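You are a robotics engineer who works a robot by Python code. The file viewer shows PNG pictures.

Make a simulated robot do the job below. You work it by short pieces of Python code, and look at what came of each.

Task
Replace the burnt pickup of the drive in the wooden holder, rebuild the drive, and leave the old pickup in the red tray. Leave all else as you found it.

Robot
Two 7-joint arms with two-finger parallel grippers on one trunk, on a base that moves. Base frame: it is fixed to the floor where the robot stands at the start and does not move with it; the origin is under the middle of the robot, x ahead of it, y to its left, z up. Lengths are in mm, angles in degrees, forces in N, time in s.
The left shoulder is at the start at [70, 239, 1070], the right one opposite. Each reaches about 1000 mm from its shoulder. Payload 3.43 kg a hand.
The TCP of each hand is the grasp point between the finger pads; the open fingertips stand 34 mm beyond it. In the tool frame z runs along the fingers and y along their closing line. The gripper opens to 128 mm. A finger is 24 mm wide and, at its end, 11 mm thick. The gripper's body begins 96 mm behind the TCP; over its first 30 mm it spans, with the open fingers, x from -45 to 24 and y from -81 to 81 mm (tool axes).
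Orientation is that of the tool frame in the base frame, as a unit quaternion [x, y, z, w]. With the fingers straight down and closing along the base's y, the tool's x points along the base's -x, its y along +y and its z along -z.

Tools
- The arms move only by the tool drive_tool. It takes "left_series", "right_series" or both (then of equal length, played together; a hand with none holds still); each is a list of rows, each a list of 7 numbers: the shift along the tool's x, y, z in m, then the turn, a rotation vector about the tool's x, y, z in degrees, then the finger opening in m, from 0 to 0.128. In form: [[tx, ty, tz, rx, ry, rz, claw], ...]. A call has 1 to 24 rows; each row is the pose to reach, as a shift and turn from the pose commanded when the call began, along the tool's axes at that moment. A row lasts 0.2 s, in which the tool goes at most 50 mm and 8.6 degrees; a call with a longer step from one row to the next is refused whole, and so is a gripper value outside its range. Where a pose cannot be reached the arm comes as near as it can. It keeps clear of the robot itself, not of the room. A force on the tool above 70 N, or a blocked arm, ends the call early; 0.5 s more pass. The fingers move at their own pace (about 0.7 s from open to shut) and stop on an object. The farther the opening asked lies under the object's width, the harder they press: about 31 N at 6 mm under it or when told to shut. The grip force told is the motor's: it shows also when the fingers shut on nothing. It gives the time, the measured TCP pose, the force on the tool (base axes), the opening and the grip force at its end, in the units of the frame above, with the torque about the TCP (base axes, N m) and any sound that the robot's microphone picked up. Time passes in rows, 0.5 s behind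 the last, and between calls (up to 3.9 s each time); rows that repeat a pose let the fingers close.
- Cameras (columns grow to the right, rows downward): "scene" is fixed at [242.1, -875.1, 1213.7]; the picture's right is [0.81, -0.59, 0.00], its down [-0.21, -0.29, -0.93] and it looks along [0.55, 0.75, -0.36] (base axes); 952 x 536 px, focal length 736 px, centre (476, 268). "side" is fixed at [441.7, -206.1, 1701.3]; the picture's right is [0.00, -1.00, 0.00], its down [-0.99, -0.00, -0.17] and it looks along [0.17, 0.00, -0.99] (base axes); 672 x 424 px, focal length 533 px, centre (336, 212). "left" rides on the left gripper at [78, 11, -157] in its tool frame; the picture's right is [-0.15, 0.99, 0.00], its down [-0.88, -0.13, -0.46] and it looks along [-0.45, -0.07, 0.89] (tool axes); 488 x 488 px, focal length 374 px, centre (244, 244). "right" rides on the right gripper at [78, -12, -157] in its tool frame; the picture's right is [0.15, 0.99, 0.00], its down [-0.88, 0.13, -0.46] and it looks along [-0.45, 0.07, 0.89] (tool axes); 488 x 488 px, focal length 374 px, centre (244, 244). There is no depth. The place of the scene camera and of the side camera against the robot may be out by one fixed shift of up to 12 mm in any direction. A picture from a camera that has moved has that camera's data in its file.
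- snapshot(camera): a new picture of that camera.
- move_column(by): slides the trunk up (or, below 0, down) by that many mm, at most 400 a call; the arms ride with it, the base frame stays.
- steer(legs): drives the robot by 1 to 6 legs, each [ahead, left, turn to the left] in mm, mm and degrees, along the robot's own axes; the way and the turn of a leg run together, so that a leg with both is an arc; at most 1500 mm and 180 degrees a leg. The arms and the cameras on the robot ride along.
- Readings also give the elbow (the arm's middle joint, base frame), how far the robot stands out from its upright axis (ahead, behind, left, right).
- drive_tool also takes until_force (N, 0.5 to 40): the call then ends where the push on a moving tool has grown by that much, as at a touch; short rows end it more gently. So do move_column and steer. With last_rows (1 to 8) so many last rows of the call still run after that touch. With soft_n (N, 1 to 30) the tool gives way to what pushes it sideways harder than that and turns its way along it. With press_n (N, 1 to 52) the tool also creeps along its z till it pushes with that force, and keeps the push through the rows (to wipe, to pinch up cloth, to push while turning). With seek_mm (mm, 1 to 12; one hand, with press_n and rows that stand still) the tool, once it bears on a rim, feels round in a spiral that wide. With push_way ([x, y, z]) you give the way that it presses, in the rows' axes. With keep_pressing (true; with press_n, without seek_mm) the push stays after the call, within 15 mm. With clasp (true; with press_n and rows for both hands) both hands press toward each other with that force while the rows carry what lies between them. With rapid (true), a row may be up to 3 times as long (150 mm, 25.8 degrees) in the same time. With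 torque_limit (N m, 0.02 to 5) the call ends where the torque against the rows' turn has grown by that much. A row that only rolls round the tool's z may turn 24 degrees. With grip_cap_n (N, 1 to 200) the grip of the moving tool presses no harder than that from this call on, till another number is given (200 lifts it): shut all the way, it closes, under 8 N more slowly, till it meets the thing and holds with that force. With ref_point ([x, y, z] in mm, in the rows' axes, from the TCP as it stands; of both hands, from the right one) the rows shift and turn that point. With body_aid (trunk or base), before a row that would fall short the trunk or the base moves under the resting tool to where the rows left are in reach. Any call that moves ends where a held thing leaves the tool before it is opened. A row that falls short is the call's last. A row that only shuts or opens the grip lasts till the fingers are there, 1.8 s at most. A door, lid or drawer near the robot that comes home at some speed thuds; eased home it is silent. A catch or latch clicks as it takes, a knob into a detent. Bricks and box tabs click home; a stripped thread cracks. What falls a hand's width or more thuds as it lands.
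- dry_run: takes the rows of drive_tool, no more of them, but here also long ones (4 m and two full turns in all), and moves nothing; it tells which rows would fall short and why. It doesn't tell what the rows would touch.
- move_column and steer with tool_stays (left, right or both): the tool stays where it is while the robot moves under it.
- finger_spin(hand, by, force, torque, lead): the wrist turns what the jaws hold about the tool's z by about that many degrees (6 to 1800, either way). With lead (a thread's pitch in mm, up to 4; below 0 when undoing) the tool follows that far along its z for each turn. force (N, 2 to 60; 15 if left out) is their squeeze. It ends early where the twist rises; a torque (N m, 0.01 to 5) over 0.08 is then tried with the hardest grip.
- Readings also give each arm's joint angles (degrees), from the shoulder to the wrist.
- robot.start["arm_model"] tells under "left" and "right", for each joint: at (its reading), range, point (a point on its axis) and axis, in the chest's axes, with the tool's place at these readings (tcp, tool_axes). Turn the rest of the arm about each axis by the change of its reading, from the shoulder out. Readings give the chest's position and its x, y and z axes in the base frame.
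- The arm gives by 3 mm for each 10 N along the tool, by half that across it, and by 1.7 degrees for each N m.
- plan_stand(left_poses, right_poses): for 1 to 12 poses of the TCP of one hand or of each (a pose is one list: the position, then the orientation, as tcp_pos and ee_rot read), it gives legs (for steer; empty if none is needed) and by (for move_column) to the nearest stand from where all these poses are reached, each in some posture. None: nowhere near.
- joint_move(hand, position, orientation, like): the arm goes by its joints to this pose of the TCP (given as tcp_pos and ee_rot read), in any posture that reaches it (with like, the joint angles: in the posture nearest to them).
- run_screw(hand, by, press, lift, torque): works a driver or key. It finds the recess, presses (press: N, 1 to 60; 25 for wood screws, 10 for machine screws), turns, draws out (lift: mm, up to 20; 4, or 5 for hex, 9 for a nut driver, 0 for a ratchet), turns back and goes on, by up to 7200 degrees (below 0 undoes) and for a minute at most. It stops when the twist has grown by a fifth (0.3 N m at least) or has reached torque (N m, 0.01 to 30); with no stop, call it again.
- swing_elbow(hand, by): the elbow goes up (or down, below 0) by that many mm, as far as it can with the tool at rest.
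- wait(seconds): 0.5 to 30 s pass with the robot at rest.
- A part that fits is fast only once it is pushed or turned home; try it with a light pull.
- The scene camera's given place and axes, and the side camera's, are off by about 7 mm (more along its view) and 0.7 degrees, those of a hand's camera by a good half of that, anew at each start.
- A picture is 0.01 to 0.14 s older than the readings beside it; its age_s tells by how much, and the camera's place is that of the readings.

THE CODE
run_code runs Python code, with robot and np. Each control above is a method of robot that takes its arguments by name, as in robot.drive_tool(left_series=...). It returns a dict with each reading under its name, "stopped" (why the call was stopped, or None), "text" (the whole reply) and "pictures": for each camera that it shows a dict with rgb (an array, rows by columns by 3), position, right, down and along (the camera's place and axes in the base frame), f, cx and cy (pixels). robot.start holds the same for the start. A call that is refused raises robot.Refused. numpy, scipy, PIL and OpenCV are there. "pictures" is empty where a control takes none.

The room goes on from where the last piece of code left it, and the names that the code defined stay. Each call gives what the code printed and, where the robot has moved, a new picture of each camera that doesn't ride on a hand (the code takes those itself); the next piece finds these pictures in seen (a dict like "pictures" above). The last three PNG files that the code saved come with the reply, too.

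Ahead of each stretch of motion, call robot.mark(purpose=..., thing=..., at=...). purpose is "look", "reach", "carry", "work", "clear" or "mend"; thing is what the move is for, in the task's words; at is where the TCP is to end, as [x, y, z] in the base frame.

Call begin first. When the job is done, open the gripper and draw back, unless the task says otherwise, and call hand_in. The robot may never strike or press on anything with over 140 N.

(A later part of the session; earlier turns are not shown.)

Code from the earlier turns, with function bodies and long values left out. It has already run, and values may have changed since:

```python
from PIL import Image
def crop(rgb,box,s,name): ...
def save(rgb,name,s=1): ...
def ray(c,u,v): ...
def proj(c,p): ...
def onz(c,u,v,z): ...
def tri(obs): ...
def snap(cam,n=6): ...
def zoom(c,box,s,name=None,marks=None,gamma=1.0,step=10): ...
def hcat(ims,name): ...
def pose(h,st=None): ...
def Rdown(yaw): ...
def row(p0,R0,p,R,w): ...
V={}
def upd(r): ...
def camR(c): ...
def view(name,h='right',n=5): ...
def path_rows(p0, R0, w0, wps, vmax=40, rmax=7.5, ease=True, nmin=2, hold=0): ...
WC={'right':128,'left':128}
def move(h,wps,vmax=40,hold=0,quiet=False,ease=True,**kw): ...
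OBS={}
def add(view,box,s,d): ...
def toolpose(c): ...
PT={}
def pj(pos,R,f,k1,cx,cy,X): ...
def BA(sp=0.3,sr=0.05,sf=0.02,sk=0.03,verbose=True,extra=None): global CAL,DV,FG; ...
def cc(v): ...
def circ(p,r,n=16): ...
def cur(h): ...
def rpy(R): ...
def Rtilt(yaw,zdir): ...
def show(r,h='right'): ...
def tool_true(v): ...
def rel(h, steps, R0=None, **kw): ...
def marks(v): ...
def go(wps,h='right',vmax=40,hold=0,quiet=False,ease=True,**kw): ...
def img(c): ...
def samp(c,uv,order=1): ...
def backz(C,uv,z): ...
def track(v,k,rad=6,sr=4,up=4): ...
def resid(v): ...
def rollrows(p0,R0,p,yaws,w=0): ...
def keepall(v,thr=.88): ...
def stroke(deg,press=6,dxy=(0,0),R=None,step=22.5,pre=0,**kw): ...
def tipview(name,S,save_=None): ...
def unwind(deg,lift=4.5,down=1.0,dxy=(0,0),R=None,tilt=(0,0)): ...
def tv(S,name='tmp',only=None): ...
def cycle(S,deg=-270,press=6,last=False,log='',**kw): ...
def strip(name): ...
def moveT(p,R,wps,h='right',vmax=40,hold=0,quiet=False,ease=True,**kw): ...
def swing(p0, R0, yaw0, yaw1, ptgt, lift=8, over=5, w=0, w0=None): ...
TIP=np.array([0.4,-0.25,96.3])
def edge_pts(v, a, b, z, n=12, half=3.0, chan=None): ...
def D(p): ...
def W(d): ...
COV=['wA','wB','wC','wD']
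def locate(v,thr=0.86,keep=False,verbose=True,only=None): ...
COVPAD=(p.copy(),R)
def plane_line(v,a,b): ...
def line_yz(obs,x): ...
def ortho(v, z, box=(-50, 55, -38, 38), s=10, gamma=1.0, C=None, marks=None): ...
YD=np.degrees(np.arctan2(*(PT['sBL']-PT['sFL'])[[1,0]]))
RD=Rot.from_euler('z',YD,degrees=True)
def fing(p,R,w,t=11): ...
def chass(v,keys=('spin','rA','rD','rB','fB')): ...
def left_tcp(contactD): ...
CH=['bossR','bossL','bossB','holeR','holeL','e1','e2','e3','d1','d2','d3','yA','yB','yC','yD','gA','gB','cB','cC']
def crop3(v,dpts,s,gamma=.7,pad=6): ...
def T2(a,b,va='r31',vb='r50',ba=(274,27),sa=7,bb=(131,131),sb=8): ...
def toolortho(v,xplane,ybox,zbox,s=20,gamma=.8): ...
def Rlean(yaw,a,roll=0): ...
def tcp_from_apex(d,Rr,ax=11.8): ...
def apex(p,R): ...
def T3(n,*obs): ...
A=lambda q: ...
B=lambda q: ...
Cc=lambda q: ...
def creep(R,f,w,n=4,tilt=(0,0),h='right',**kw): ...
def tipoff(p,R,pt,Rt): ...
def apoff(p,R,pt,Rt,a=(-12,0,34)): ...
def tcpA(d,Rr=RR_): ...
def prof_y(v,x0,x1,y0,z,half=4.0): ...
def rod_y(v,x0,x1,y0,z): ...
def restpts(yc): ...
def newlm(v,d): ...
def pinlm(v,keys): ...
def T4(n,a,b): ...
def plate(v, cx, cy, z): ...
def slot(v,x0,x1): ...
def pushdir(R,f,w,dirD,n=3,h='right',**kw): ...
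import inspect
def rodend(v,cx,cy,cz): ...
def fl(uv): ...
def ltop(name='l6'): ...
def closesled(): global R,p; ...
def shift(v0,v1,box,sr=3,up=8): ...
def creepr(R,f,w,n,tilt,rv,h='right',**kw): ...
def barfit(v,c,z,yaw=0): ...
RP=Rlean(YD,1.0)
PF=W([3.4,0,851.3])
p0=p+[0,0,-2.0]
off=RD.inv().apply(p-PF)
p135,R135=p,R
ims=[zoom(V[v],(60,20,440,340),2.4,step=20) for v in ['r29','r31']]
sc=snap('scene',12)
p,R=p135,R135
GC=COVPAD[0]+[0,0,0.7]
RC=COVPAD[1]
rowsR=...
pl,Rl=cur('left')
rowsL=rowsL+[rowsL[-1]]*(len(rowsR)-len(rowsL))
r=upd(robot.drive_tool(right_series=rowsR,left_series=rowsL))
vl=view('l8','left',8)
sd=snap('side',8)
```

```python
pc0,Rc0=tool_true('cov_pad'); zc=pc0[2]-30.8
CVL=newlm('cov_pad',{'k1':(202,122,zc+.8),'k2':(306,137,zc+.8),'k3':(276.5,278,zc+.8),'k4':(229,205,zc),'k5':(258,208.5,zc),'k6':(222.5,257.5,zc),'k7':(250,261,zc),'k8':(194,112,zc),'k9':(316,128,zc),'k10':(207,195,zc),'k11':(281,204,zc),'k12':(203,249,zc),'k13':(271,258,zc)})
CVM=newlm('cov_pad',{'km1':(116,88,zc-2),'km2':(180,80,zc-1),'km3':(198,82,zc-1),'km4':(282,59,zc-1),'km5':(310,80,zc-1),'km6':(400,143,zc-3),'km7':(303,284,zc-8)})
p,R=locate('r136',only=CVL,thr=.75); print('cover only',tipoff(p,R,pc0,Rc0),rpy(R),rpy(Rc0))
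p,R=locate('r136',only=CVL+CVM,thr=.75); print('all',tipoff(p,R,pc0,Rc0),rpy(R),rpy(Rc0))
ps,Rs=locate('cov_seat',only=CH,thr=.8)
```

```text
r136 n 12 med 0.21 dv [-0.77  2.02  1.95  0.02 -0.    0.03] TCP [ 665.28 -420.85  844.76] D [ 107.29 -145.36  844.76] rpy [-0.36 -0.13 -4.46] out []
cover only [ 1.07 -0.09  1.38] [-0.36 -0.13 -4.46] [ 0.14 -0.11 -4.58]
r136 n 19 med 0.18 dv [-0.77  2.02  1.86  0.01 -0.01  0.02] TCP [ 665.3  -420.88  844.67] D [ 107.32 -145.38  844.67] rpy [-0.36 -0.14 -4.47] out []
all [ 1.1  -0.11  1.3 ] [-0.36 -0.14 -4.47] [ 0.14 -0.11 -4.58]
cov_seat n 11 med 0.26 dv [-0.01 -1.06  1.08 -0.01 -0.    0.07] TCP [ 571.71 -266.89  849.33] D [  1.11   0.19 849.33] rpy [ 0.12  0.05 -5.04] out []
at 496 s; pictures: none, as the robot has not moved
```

```python
r=rel('right',[([0,0,0],50)]*5,R0=R,grip_cap_n=12,soft_n=2)
view('cov_grip'); p,R=locate('cov_grip',only=CVL,thr=.75); print('cover only',tipoff(p,R,pc0,Rc0),rpy(R),rpy(Rc0))
# pose of the hand relative to the earlier grip, mapped to the seat
dRr=Rc0.inv()*R; dp=Rc0.inv().apply(p-pc0)
RCt=Rs*dRr; pCt=ps+Rs.apply(dp); print(D(pCt),rpy(RCt))
for b in [(194,114,210,130),(298,129,314,145),(269,270,284,286),(222,200,262,264)]: print(shift('cov_seat','cov_pad',b,sr=5),shift('cov_seat','cov_grip',b,sr=5))
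a=zoom(V['cov_grip'],(170,100,330,295),5); b=zoom(V['cov_seat'],(170,100,330,295),5); hcat([a,b],'a.png')
```

```text
t 497.5 pos [ 665.24 -420.87  842.22] rpy [-0.15 -0.03 -4.52] F [0.4, 0.3, 0.2] T [0.01, 0.0, -0.04] w 61.5 gf 11.5 stopped None
    ["right joints allow a turn about the tool's z of: [310.0, -20.0]"]
cov_grip n 13 med 0.34 dv [-0.34 -0.17  1.75 -0.02 -0.03  0.13] TCP [ 664.96 -420.9   844.  ] D [ 106.98 -145.44  844.  ] rpy [-0.17 -0.06 -4.38] out ['k2', 'k3', 'k11']
cover only [ 0.72 -0.05  0.63] [-0.17 -0.06 -4.38] [ 0.14 -0.11 -4.58]
[  1.85   0.31 849.96] [-0.19  0.1  -4.84]
(np.float64(0.125), np.float64(-0.5), 0.91) (np.float64(0.375), np.float64(-2.25), 0.92)
(np.float64(0.0), np.float64(-0.75), 0.97) (np.float64(1.375), np.float64(-2.125), 0.97)
(np.float64(-0.875), np.float64(-0.875), 0.93) (np.float64(0.25), np.float64(-2.125), 0.94)
(np.float64(0.25), np.float64(0.875), 0.6) (np.float64(0.25), np.float64(-0.875), 0.61)
at 498 s; pictures: scene, side, a.png
```

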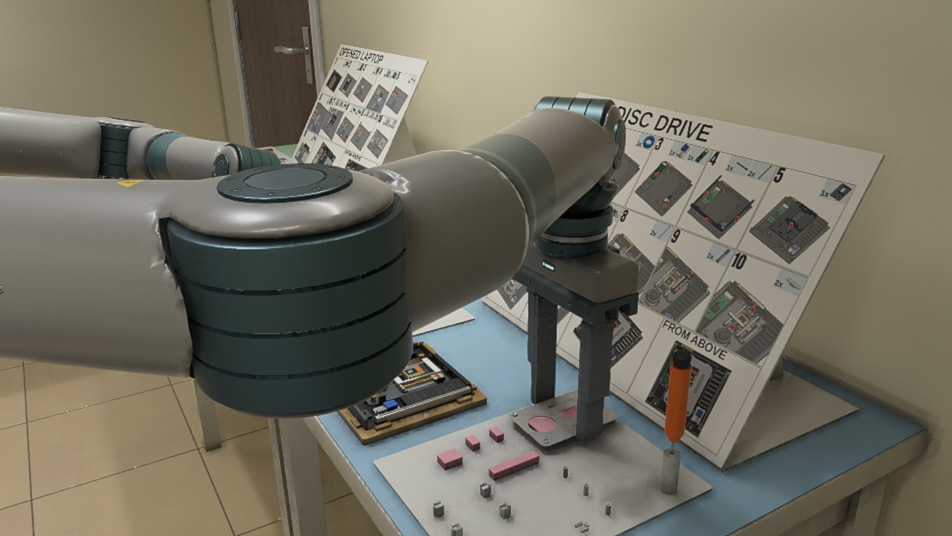

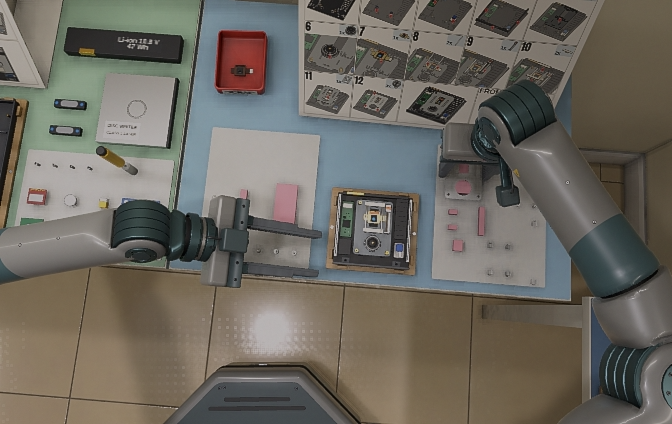

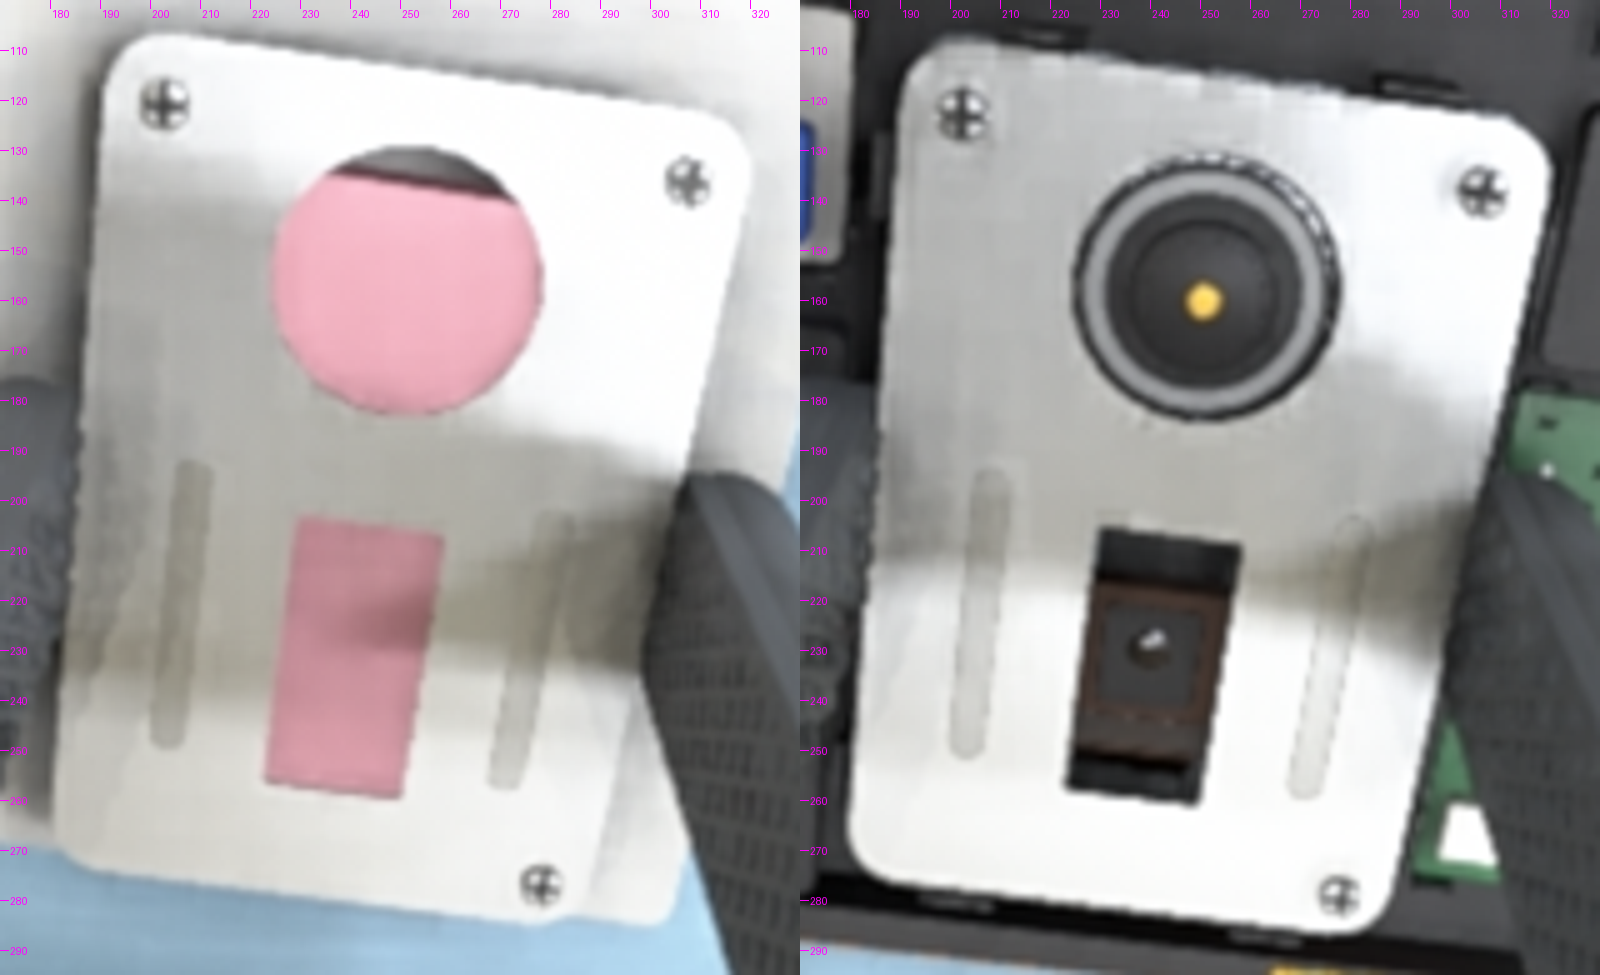

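```python
robot.mark(purpose='carry',thing='drive cover',at=[float(x) for x in pCt])
r=moveT(p,R,[(p+[0,0,9],R,50,5),(p+RD.apply([-5,7,32]),R,50,12),(pCt+RD.apply([12,-16,27]),RCt,50,22),(pCt+[0,0,19],RCt,50,12),(pCt+[0,0,8.5],RCt,50,5)],hold=1)
view('r137')
FRM=[k for k in CH if not k.startswith('boss')]
CS=pinlm('cov_seat',FRM+['spin'])
CS+=newlm('cov_seat',{'n1':(170.5,76,811),'n2':(346.5,102.5,811),'n3':(151,123,816),'n4':(171,148,816),'n5':(131,84,816),'n6':(378,121,816),'n7':(265,294,816.5),'n8':(309,299,816.5),'n9':(123,54,819),'n10':(396,96,819)})
p,R=locate('r137',only=CS,thr=.8); print('off',tipoff(p,R,pCt,RCt),rpy(R),rpy(RCt))
for b in [(194,113,210,129),(299,128,315,144),(270,269,285,285),(198,185,215,200),(222,199,262,212)]: print(shift('cov_grip','r137',b,sr=4))
zoom(V['r137'],(100,40,410,320),3.5,'a.png',step=20)
vl=view('l8','left',8); zoom(vl['f32'][::-1,::-1],(90,250,260,330),7,'c.png')
```

```text
t 501.3 pos [ 573.85 -267.77  855.21] rpy [-0.14  0.27 -4.95] F [-0.6, 0.1, 0.4] T [0.03, 0.0, 0.02] w 61.5 gf 11.1 stopped None
    ["right joints allow a turn about the tool's z of: [280.0, -50.0]"]
r137 n 20 med 0.16 dv [ 0.34  0.21  0.53  0.01 -0.02 -0.04] TCP [ 574.25 -267.57  855.77] D [  3.7   -0.28 855.77] rpy [-0.13  0.25 -4.99] out []
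off [ 1.76 -0.56  5.81] [-0.13  0.25 -4.99] [-0.19  0.1  -4.84]
(np.float64(0.0), np.float64(0.25), 0.9)
(np.float64(-0.125), np.float64(0.125), 0.98)
(np.float64(-0.125), np.float64(-0.25), 0.89)
(np.float64(0.125), np.float64(0.0), 0.95)
(np.float64(-0.375), np.float64(-0.625), 0.51)
at 501 s; pictures: scene, side, a.png, c.png
```

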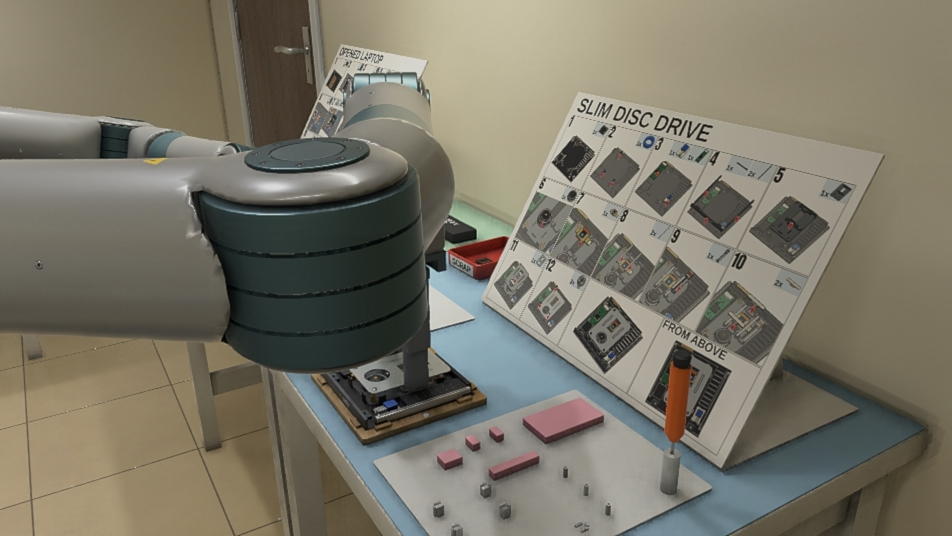

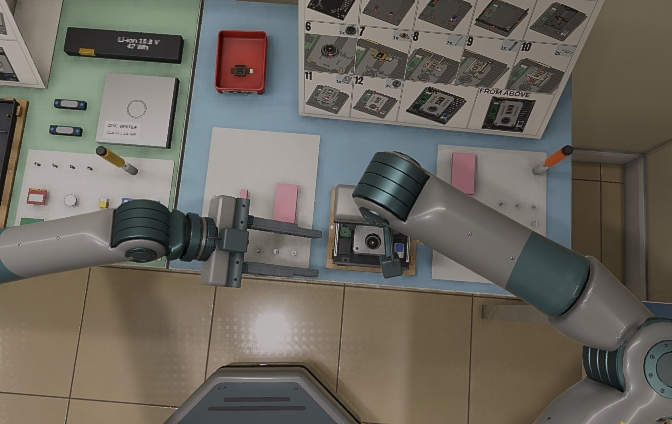

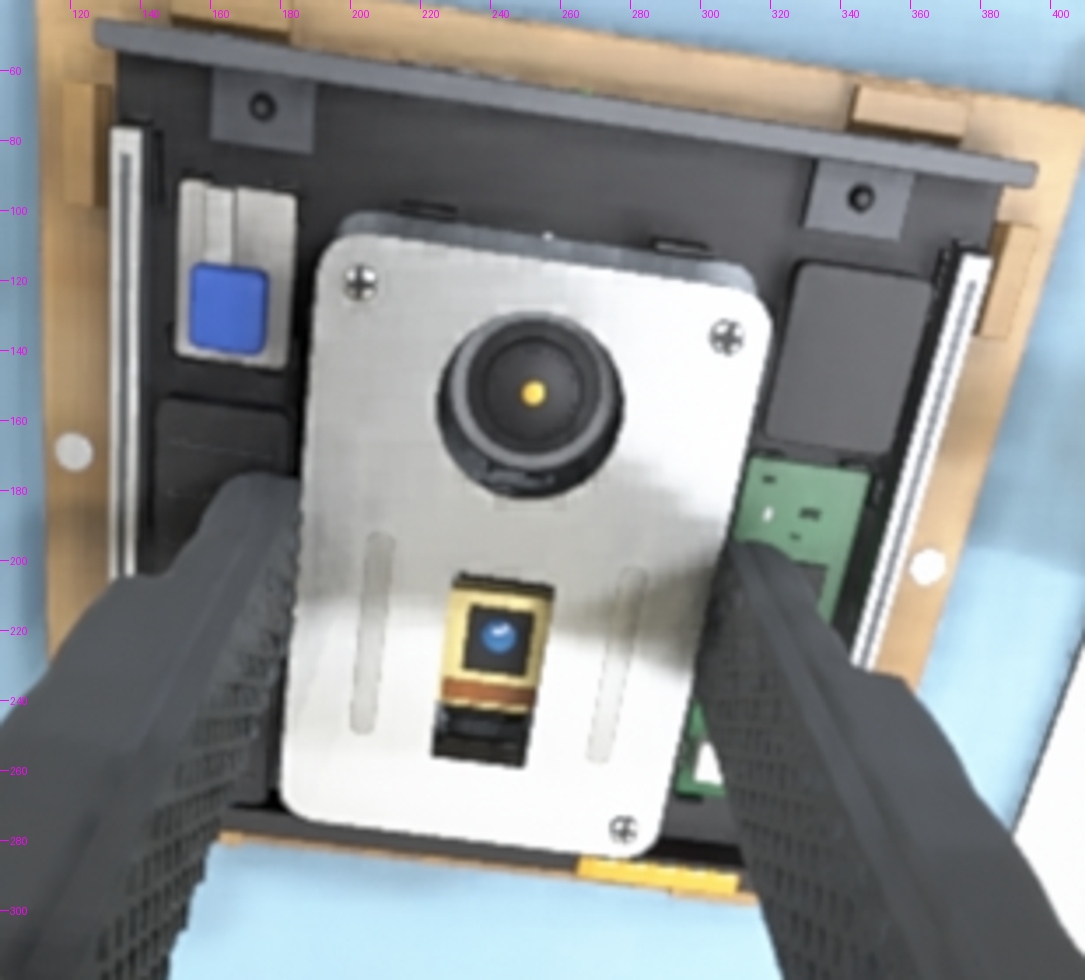

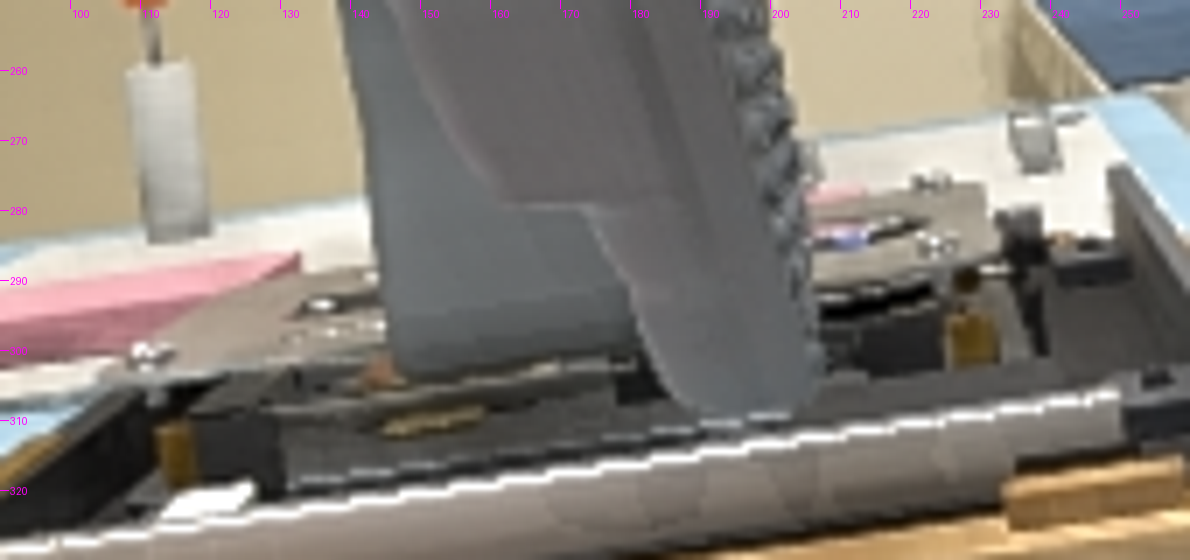

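```python
r=creepr(R,3.2,50,2,(-1.35,0.43),[0,0,0.12])
view('r138'); p,R=locate('r138',only=CS,thr=.8); off=tipoff(p,R,pCt,RCt); print('off',off,rpy(R),rpy(RCt))
t=track('r138','spin_cov_seat'); print('spindle residual',t[0]-proj(cc('r138'),PT['spin_cov_seat']))
vl=view('l8','left',8); zoom(vl['f32'][::-1,::-1],(90,270,260,330),7,'c.png')
```

```text
t 502.1 pos [ 573.52 -264.74  855.2 ] rpy [-0.06  0.21 -4.95] F [0.1, 0.6, 0.1] T [-0.01, -0.01, -0.02] w 61.5 gf 11.2 stopped None
    ["right joints allow a turn about the tool's z of: [280.0, -50.0]"]
r138 n 21 med 0.17 dv [-0.84 -1.76  0.33 -0.02  0.02 -0.04] TCP [ 572.63 -266.62  855.5 ] D [  2.     0.54 855.5 ] rpy [-0.08  0.23 -4.99] out ['d1_cov_seat']
off [0.07 0.29 5.54] [-0.08  0.23 -4.99] [-0.19  0.1  -4.84]
spindle residual [-0.05  0.22]
at 502 s; pictures: scene, side, c.png
```

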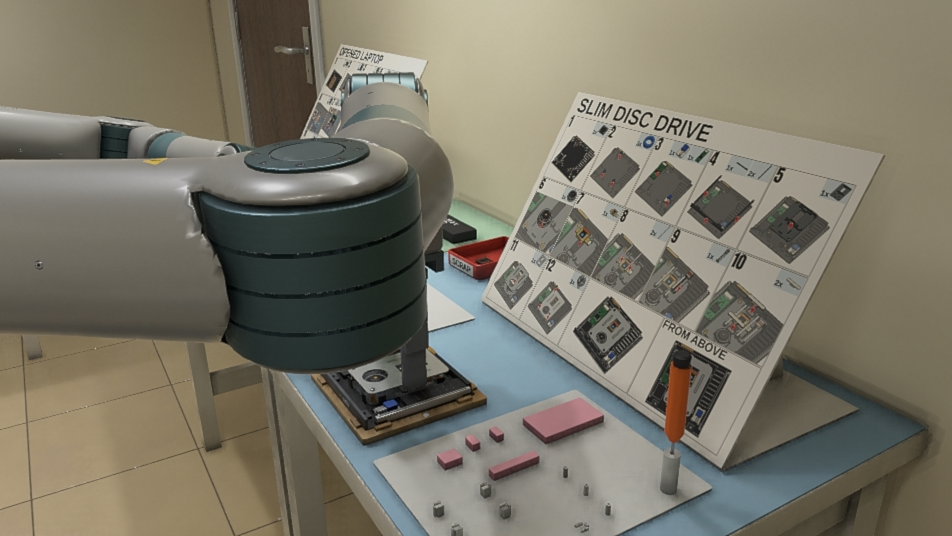

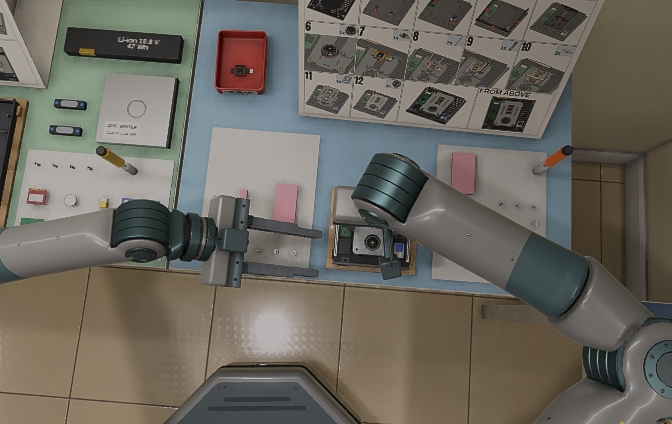

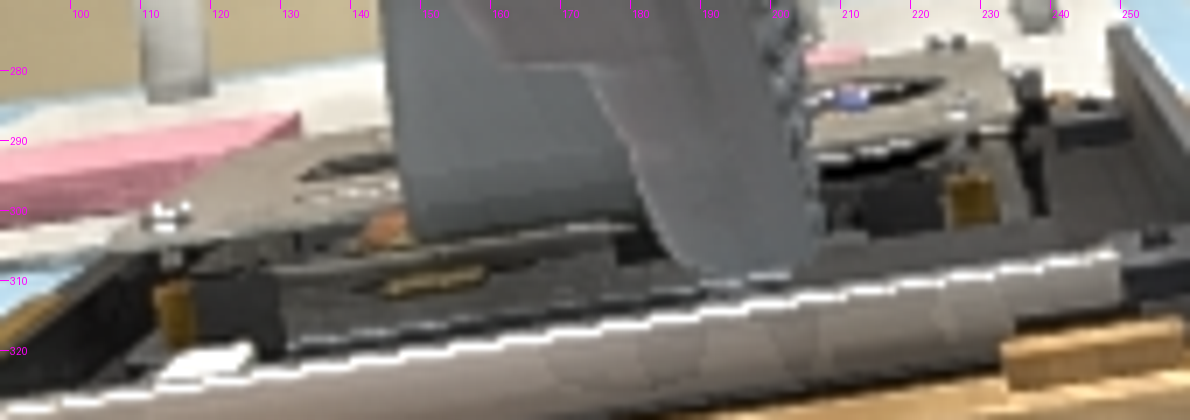

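```python
r=creepr(R,3,50,2,(-0.03,-0.13),[0,0,0.08])
view('r139'); p,R=locate('r139',only=CS,thr=.8); off=tipoff(p,R,pCt,RCt); print('off',off,rpy(R),rpy(RCt))
SB=[(194,113,210,129),(299,128,315,144),(270,269,285,285)]
print([shift('r137','r139',b,sr=5) for b in SB])
vl=view('l8','left',8); zoom(vl['f32'][::-1,::-1],(90,270,260,330),7,'b.png')
if abs(off[0])<0.4 and abs(off[1])<0.4:
    r=creep(R,3,50,n=5,tilt=(-off[0]/off[2],-off[1]/off[2]))
    view('r140'); p,R=locate('r140',only=CS,thr=.8); off=tipoff(p,R,pCt,RCt); print('off',off,rpy(R),rpy(RCt))
    print([shift('r137','r140',b,sr=5) for b in SB])
    vl=view('l9','left',8); zoom(vl['f32'][::-1,::-1],(90,270,260,330),7,'c.png')
    a=zoom(V['r140'],(170,100,330,295),5); b=zoom(V['cov_seat'],(170,100,330,295),5); hcat([a,b],'a.png')
```

```text
t 502.9 pos [ 571.61 -266.53  853.09] rpy [-0.15  0.36 -5.  ] F [0.0, -0.9, -0.4] T [0.0, -0.03, -0.04] w 61.5 gf 10.9 stopped None
    ["right joints allow a turn about the tool's z of: [280.0, -50.0]"]
r139 n 24 med 0.2 dv [ 1.22 -0.28 -0.21 -0.01 -0.01  0.01] TCP [ 572.87 -266.81  852.9 ] D [  2.26   0.37 852.9 ] rpy [-0.15  0.34 -4.99] out ['e3_cov_seat', 'd1_cov_seat', 'gA_cov_seat']
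off [0.26 0.08 2.94] [-0.15  0.34 -4.99] [-0.19  0.1  -4.84]
[(np.float64(-0.125), np.float64(-1.625), 0.96), (np.float64(-1.25), np.float64(-1.75), 0.98), (np.float64(-0.875), np.float64(-0.75), 0.83)]
t 504.0 pos [ 571.35 -266.32  850.11] rpy [-0.13  0.34 -5.02] F [-1.5, 0.4, 2.3] T [0.01, -0.01, 0.01] w 61.5 gf 11.5 stopped None
    ["right joints allow a turn about the tool's z of: [280.0, -50.0]"]
r140 n 26 med 0.19 dv [ 0.79 -0.46  0.   -0.01 -0.04  0.01] TCP [ 572.26 -266.82  850.17] D [  1.65   0.31 850.17] rpy [-0.14  0.3  -5.02] out []
off [-0.33  0.02  0.21] [-0.14  0.3  -5.02] [-0.19  0.1  -4.84]
[(np.float64(-0.25), np.float64(0.5), 0.94), (np.float64(-0.625), np.float64(0.0), 0.99), (np.float64(-0.75), np.float64(0.625), 0.92)]
at 504 s; pictures: scene, side, b.png, c.png, a.png
```

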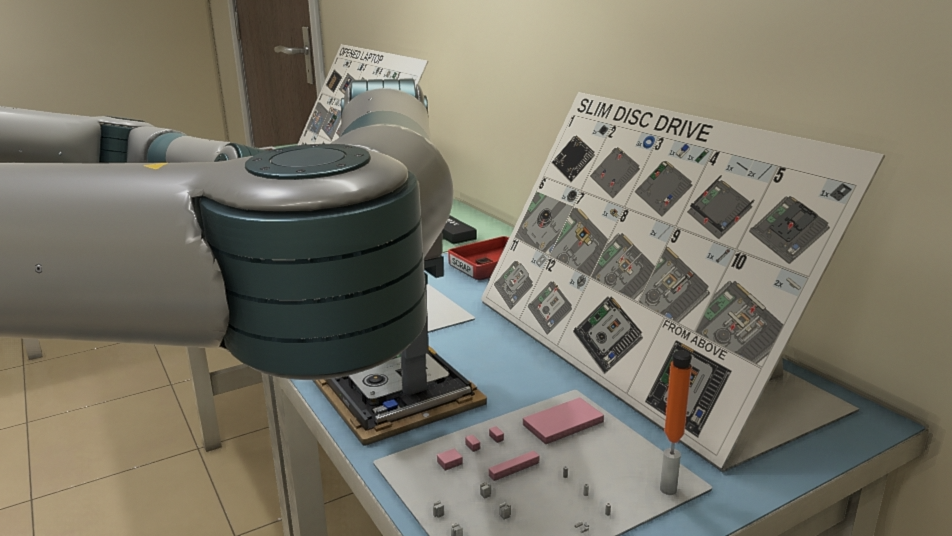

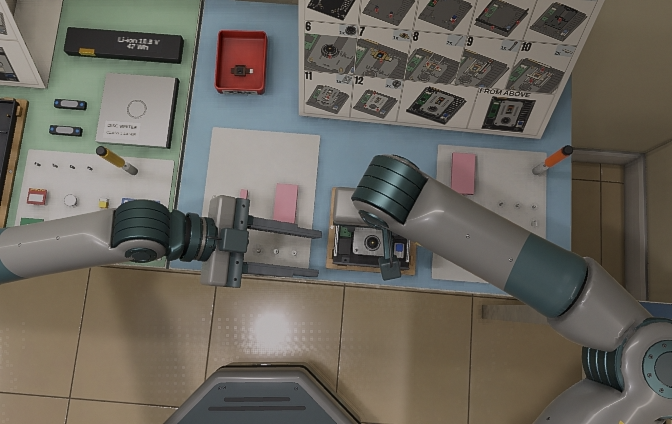

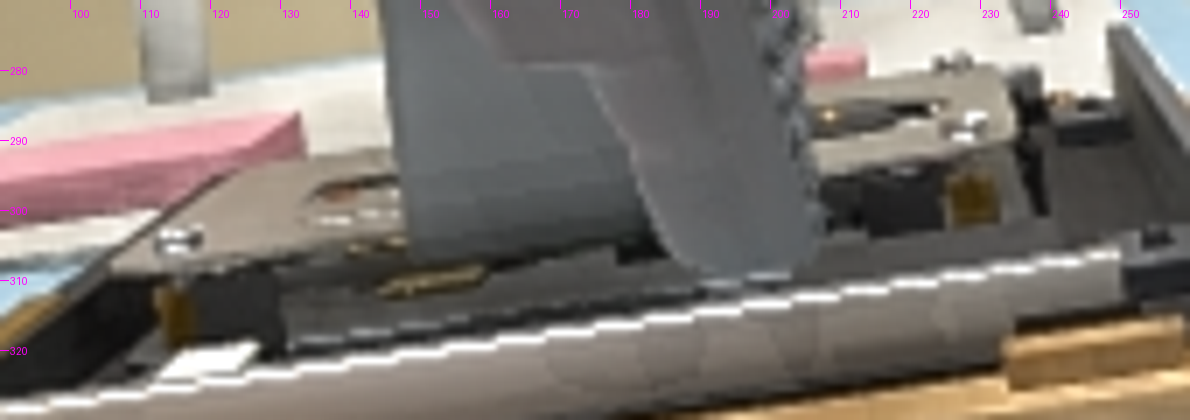

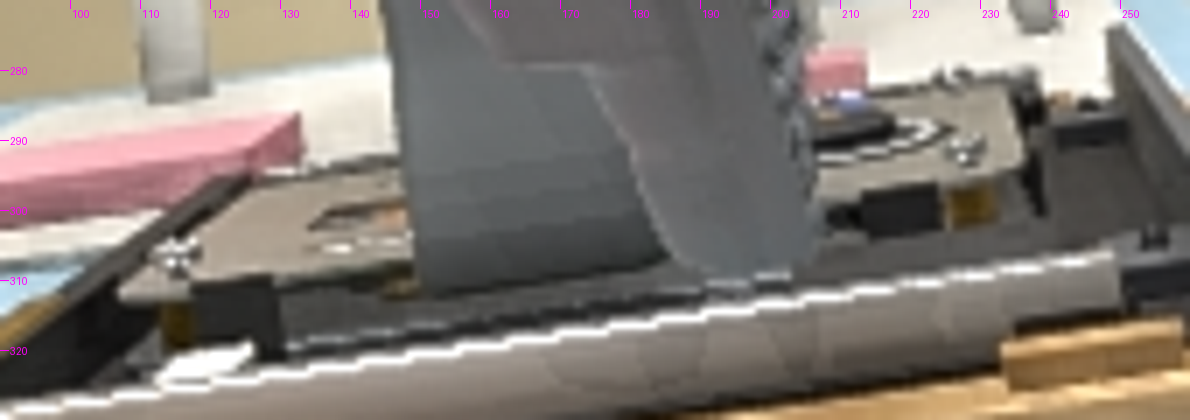

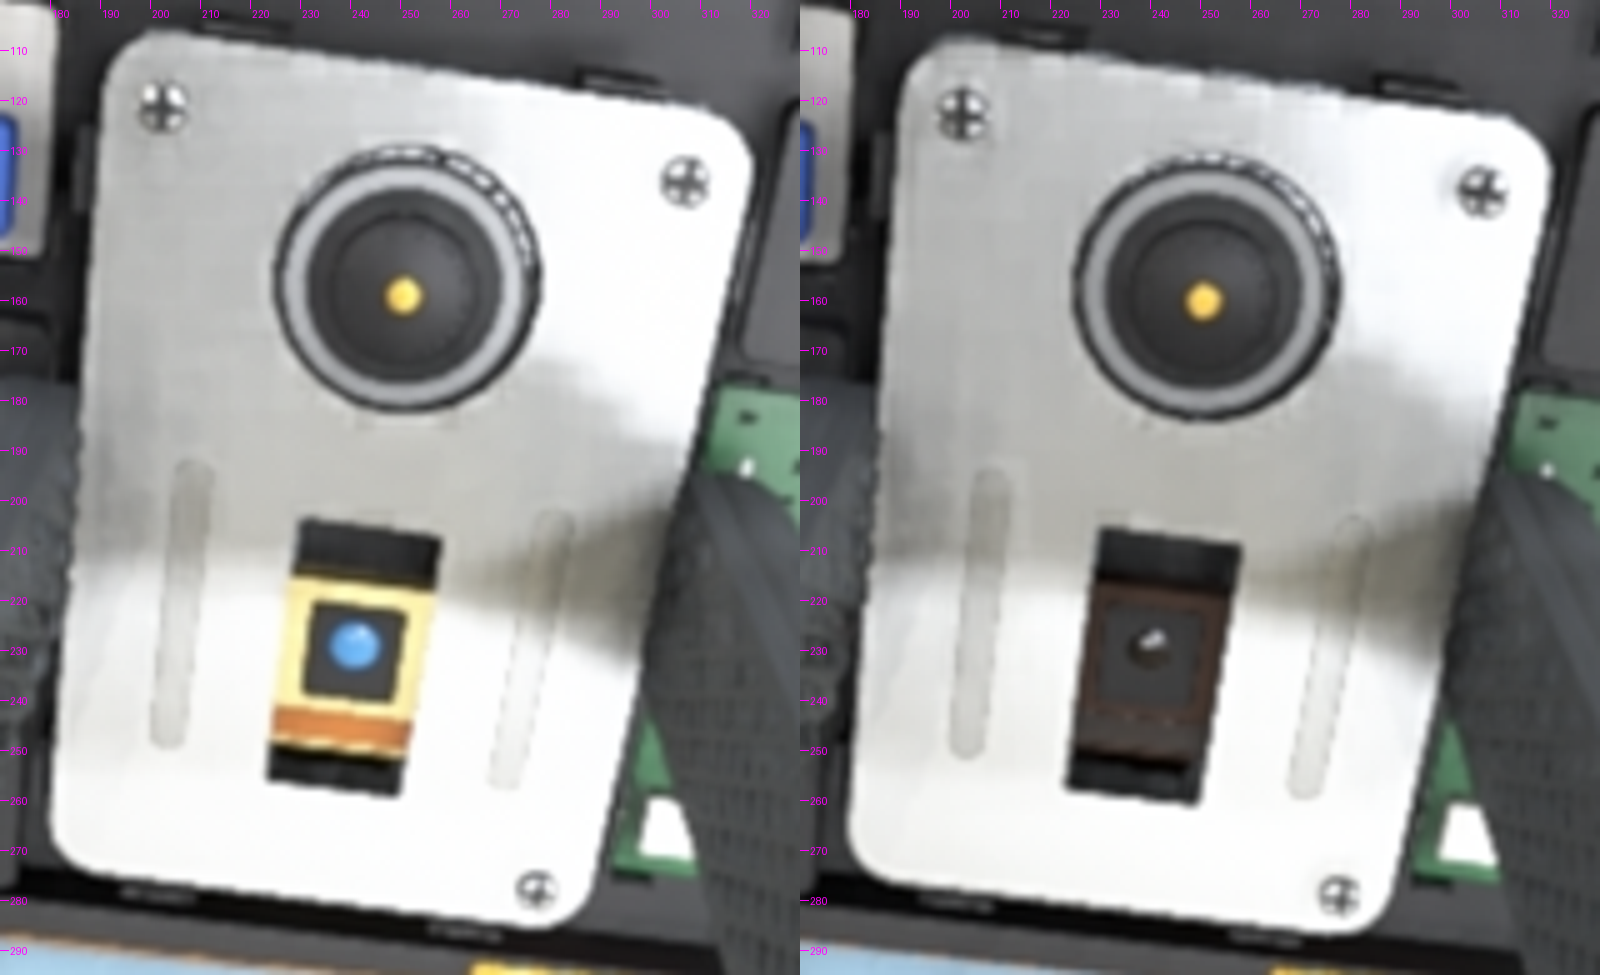

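```python
p140,R140=p,R
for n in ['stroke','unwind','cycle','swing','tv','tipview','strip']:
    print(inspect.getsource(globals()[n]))
print(TIP)
for v in ['r1','r2','r3','r4','r5','r6','r7','r8','r9','r10','r22','r23','r24','r25','r26','r27']:
    pp,Rr=tool_true(v); print(v,np.round(pp,1),rpy(Rr),V[v]['w'],v in DV)
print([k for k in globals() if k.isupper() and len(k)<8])
ims=[zoom(V[v],(120,60,380,340),2.3,step=20) for v in ['r2','r3','r4']]
hcat(ims,'a.png')
ims=[zoom(V[v],(120,60,380,340),2.3,step=20) for v in ['r23','r25','r26']]
hcat(ims,'b.png')
sc=snap('scene',12); zoom(sc,(640,335,720,505),6,'c.png')
```

```text
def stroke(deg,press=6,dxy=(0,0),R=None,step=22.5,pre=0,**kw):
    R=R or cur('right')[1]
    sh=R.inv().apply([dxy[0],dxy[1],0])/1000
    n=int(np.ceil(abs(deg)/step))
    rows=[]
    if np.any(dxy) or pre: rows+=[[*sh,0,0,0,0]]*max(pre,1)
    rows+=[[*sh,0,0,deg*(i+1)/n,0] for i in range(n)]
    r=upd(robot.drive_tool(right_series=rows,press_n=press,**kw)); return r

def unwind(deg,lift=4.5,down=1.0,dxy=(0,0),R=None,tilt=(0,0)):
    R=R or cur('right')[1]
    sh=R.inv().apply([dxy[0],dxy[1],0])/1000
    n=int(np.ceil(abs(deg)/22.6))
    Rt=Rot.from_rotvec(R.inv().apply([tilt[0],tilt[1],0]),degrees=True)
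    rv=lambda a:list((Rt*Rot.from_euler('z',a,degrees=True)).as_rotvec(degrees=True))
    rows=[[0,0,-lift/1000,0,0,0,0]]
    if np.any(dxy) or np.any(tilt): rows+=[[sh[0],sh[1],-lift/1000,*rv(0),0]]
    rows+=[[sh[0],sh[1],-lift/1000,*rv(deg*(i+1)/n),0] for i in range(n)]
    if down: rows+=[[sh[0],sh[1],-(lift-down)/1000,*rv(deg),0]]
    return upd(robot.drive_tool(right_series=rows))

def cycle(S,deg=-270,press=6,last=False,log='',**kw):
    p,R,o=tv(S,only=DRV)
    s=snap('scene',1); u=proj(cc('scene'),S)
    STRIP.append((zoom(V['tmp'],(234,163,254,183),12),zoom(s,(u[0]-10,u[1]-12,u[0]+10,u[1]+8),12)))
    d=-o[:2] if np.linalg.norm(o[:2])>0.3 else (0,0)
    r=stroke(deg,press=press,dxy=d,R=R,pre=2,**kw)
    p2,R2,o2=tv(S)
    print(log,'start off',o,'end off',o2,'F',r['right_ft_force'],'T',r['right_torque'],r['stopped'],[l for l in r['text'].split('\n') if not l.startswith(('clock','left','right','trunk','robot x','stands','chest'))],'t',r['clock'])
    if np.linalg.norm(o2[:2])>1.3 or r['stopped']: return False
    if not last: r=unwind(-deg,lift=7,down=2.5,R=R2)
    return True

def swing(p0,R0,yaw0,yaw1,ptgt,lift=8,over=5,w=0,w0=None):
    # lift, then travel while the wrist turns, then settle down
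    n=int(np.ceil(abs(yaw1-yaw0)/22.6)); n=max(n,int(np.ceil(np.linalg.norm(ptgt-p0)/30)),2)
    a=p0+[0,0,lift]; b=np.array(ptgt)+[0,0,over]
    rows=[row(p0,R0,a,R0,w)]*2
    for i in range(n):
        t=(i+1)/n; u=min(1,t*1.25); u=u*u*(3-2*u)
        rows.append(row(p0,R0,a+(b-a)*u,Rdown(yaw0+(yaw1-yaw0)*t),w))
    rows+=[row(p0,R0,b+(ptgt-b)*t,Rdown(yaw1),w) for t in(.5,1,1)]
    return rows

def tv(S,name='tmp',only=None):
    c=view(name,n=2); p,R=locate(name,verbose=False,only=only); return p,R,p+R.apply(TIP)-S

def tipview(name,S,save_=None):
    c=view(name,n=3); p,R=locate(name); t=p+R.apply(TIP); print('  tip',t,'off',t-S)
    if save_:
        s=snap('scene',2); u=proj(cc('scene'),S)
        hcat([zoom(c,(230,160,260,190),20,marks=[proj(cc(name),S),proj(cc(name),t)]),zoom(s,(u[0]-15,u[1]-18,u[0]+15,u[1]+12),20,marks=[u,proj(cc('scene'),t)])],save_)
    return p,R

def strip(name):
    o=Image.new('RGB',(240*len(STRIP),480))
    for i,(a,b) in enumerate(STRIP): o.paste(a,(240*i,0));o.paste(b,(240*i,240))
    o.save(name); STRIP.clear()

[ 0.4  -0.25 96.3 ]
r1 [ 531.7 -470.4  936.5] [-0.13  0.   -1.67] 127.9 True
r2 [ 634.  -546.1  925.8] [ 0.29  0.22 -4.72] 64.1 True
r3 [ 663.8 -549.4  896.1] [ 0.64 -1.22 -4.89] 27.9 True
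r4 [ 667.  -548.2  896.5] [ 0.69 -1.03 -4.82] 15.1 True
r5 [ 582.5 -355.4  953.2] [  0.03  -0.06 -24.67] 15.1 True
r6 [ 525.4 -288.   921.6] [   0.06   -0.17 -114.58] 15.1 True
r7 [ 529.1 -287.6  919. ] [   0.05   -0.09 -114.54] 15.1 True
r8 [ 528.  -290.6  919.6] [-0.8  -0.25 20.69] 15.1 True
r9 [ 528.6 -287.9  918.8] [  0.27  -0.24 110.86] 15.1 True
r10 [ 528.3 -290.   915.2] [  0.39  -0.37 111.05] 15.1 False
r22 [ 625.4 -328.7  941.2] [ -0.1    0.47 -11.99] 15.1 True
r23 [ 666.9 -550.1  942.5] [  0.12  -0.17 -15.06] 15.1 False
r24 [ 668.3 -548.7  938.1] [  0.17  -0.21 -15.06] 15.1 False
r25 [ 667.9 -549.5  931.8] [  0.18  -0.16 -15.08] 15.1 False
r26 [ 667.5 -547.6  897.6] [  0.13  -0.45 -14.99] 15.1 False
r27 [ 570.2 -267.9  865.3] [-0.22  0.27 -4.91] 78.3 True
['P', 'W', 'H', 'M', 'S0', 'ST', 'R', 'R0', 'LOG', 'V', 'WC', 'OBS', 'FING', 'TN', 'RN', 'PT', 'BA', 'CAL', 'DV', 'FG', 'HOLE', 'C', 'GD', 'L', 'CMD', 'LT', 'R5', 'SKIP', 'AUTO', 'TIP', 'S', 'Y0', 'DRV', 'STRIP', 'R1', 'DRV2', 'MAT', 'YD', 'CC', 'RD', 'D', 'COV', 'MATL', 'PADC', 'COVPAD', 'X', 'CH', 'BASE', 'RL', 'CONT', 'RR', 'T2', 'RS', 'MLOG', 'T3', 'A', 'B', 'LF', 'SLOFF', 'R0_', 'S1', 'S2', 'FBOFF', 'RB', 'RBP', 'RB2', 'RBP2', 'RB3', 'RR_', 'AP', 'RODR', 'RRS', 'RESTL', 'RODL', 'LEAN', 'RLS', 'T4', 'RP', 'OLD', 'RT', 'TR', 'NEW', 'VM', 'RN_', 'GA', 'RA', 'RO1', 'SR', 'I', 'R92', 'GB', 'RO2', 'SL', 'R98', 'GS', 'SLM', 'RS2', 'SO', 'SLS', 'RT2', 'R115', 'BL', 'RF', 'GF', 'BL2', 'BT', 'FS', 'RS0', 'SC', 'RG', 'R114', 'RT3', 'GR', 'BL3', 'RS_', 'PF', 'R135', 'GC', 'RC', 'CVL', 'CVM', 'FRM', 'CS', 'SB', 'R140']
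at 504 s; pictures: a.png, b.png, c.png
```

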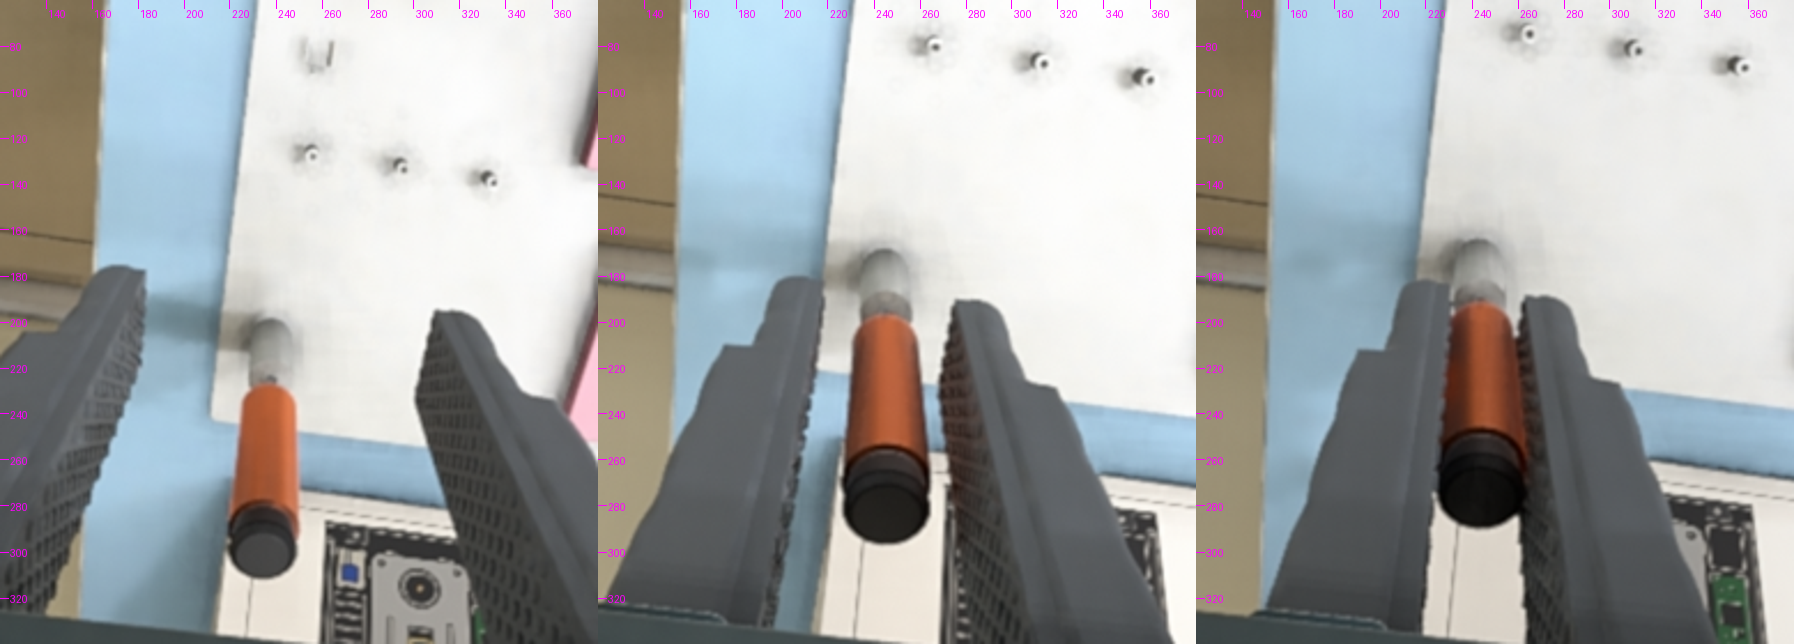

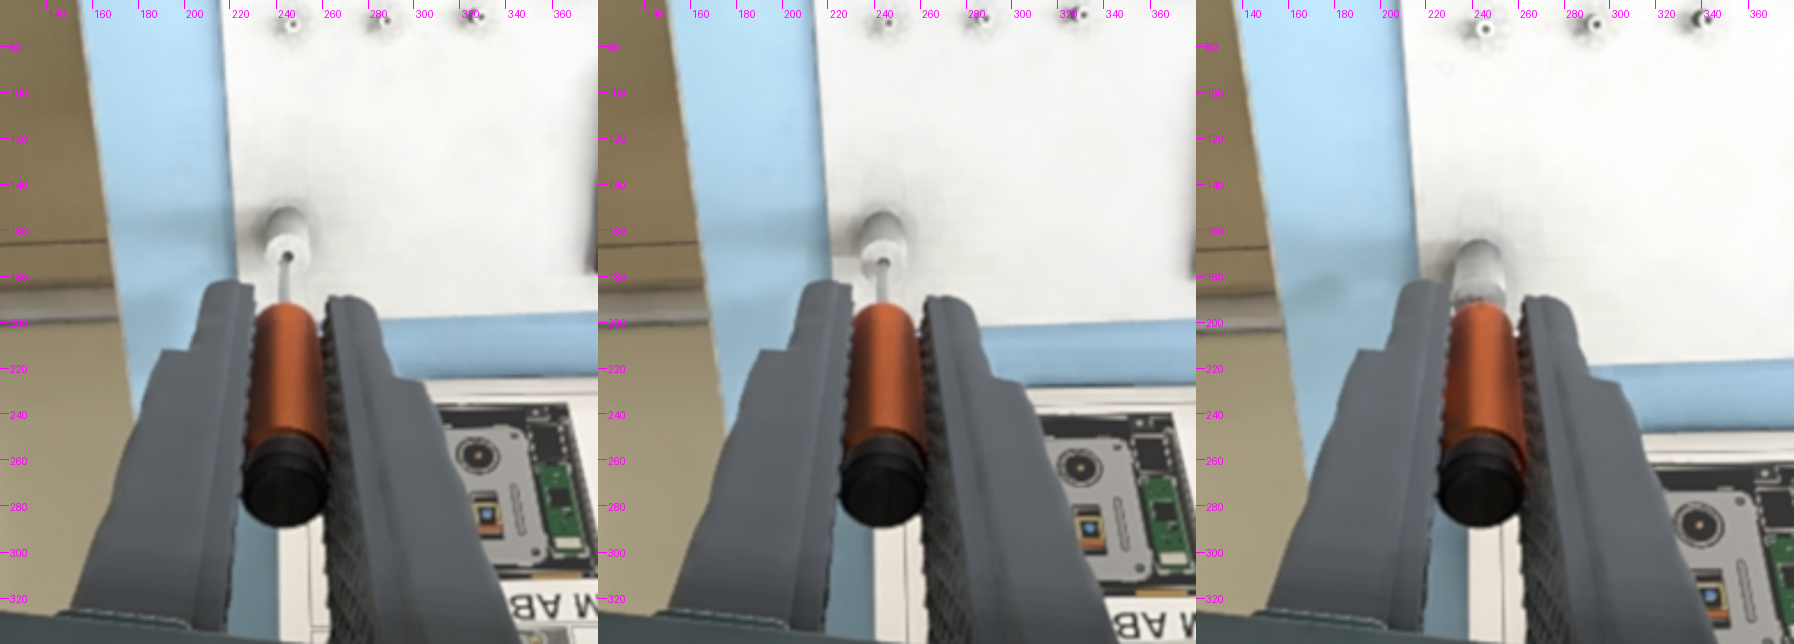

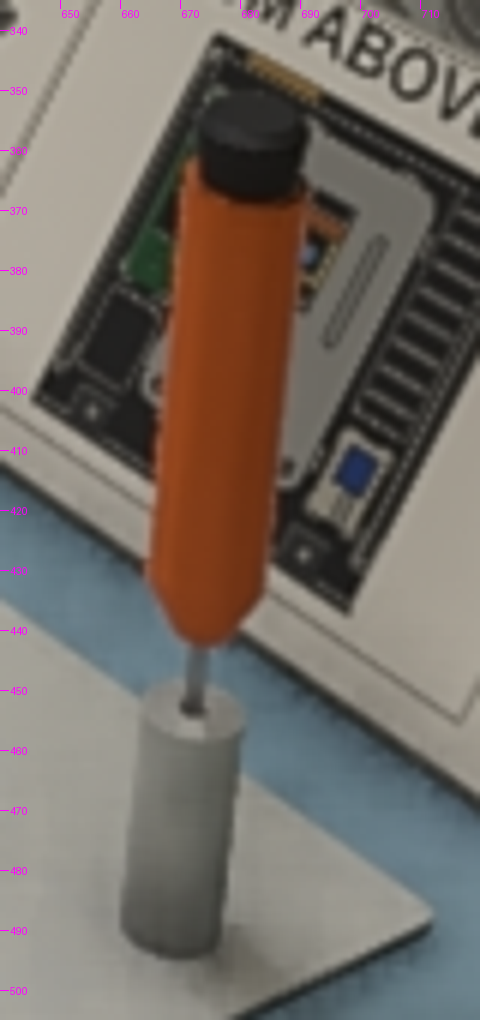

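```python
p,R=p140,R140
robot.mark(purpose='clear',thing='drive cover',at=[float(x) for x in p+[0,0,12]])
r=rel('right',[([0,0,0.1],70),([0,0,0.5],71),([0,0,1.5],71),([0,0,6],71),([0,0,14],71)],R0=R)
view('r141'); p,R=locate('r141',only=CS,thr=.8)
a=ortho('r141',819,box=(-52,52,-38,38),s=9); b=ortho('r27',819,box=(-52,52,-38,38),s=9); hcat([a,b],'a.png')
vl=view('l9','left',10); zoom(vl['f32'][::-1,::-1],(90,270,260,330),7,'c.png')
sc=view('sc141','scene',12) if False else snap('scene',12); sd=snap('side',12)
ims=[zoom(x,(650,340,710,500),5) for x in [V['scene'],V['sc27'],sc]]+[zoom(x,(525,135,585,185),8) for x in [V['side'],sd]]
hcat(ims,'b.png')
```

```text
t 505.7 pos [ 570.86 -266.63  862.59] rpy [-0.3  -0.26 -5.02] F [0.1, -0.5, -0.1] T [-0.04, -0.02, -0.02] w 70.4 gf 0.2 stopped None
    ["right joints allow a turn about the tool's z of: [280.0, -50.0]"]
r141 n 21 med 0.13 dv [ 0.34  0.15 -0.17  0.    0.01  0.01] TCP [ 571.17 -266.46  862.41] D [  0.53   0.57 862.41] rpy [-0.3  -0.25 -5.01] out []
at 506 s; pictures: scene, side, a.png, c.png, b.png
```

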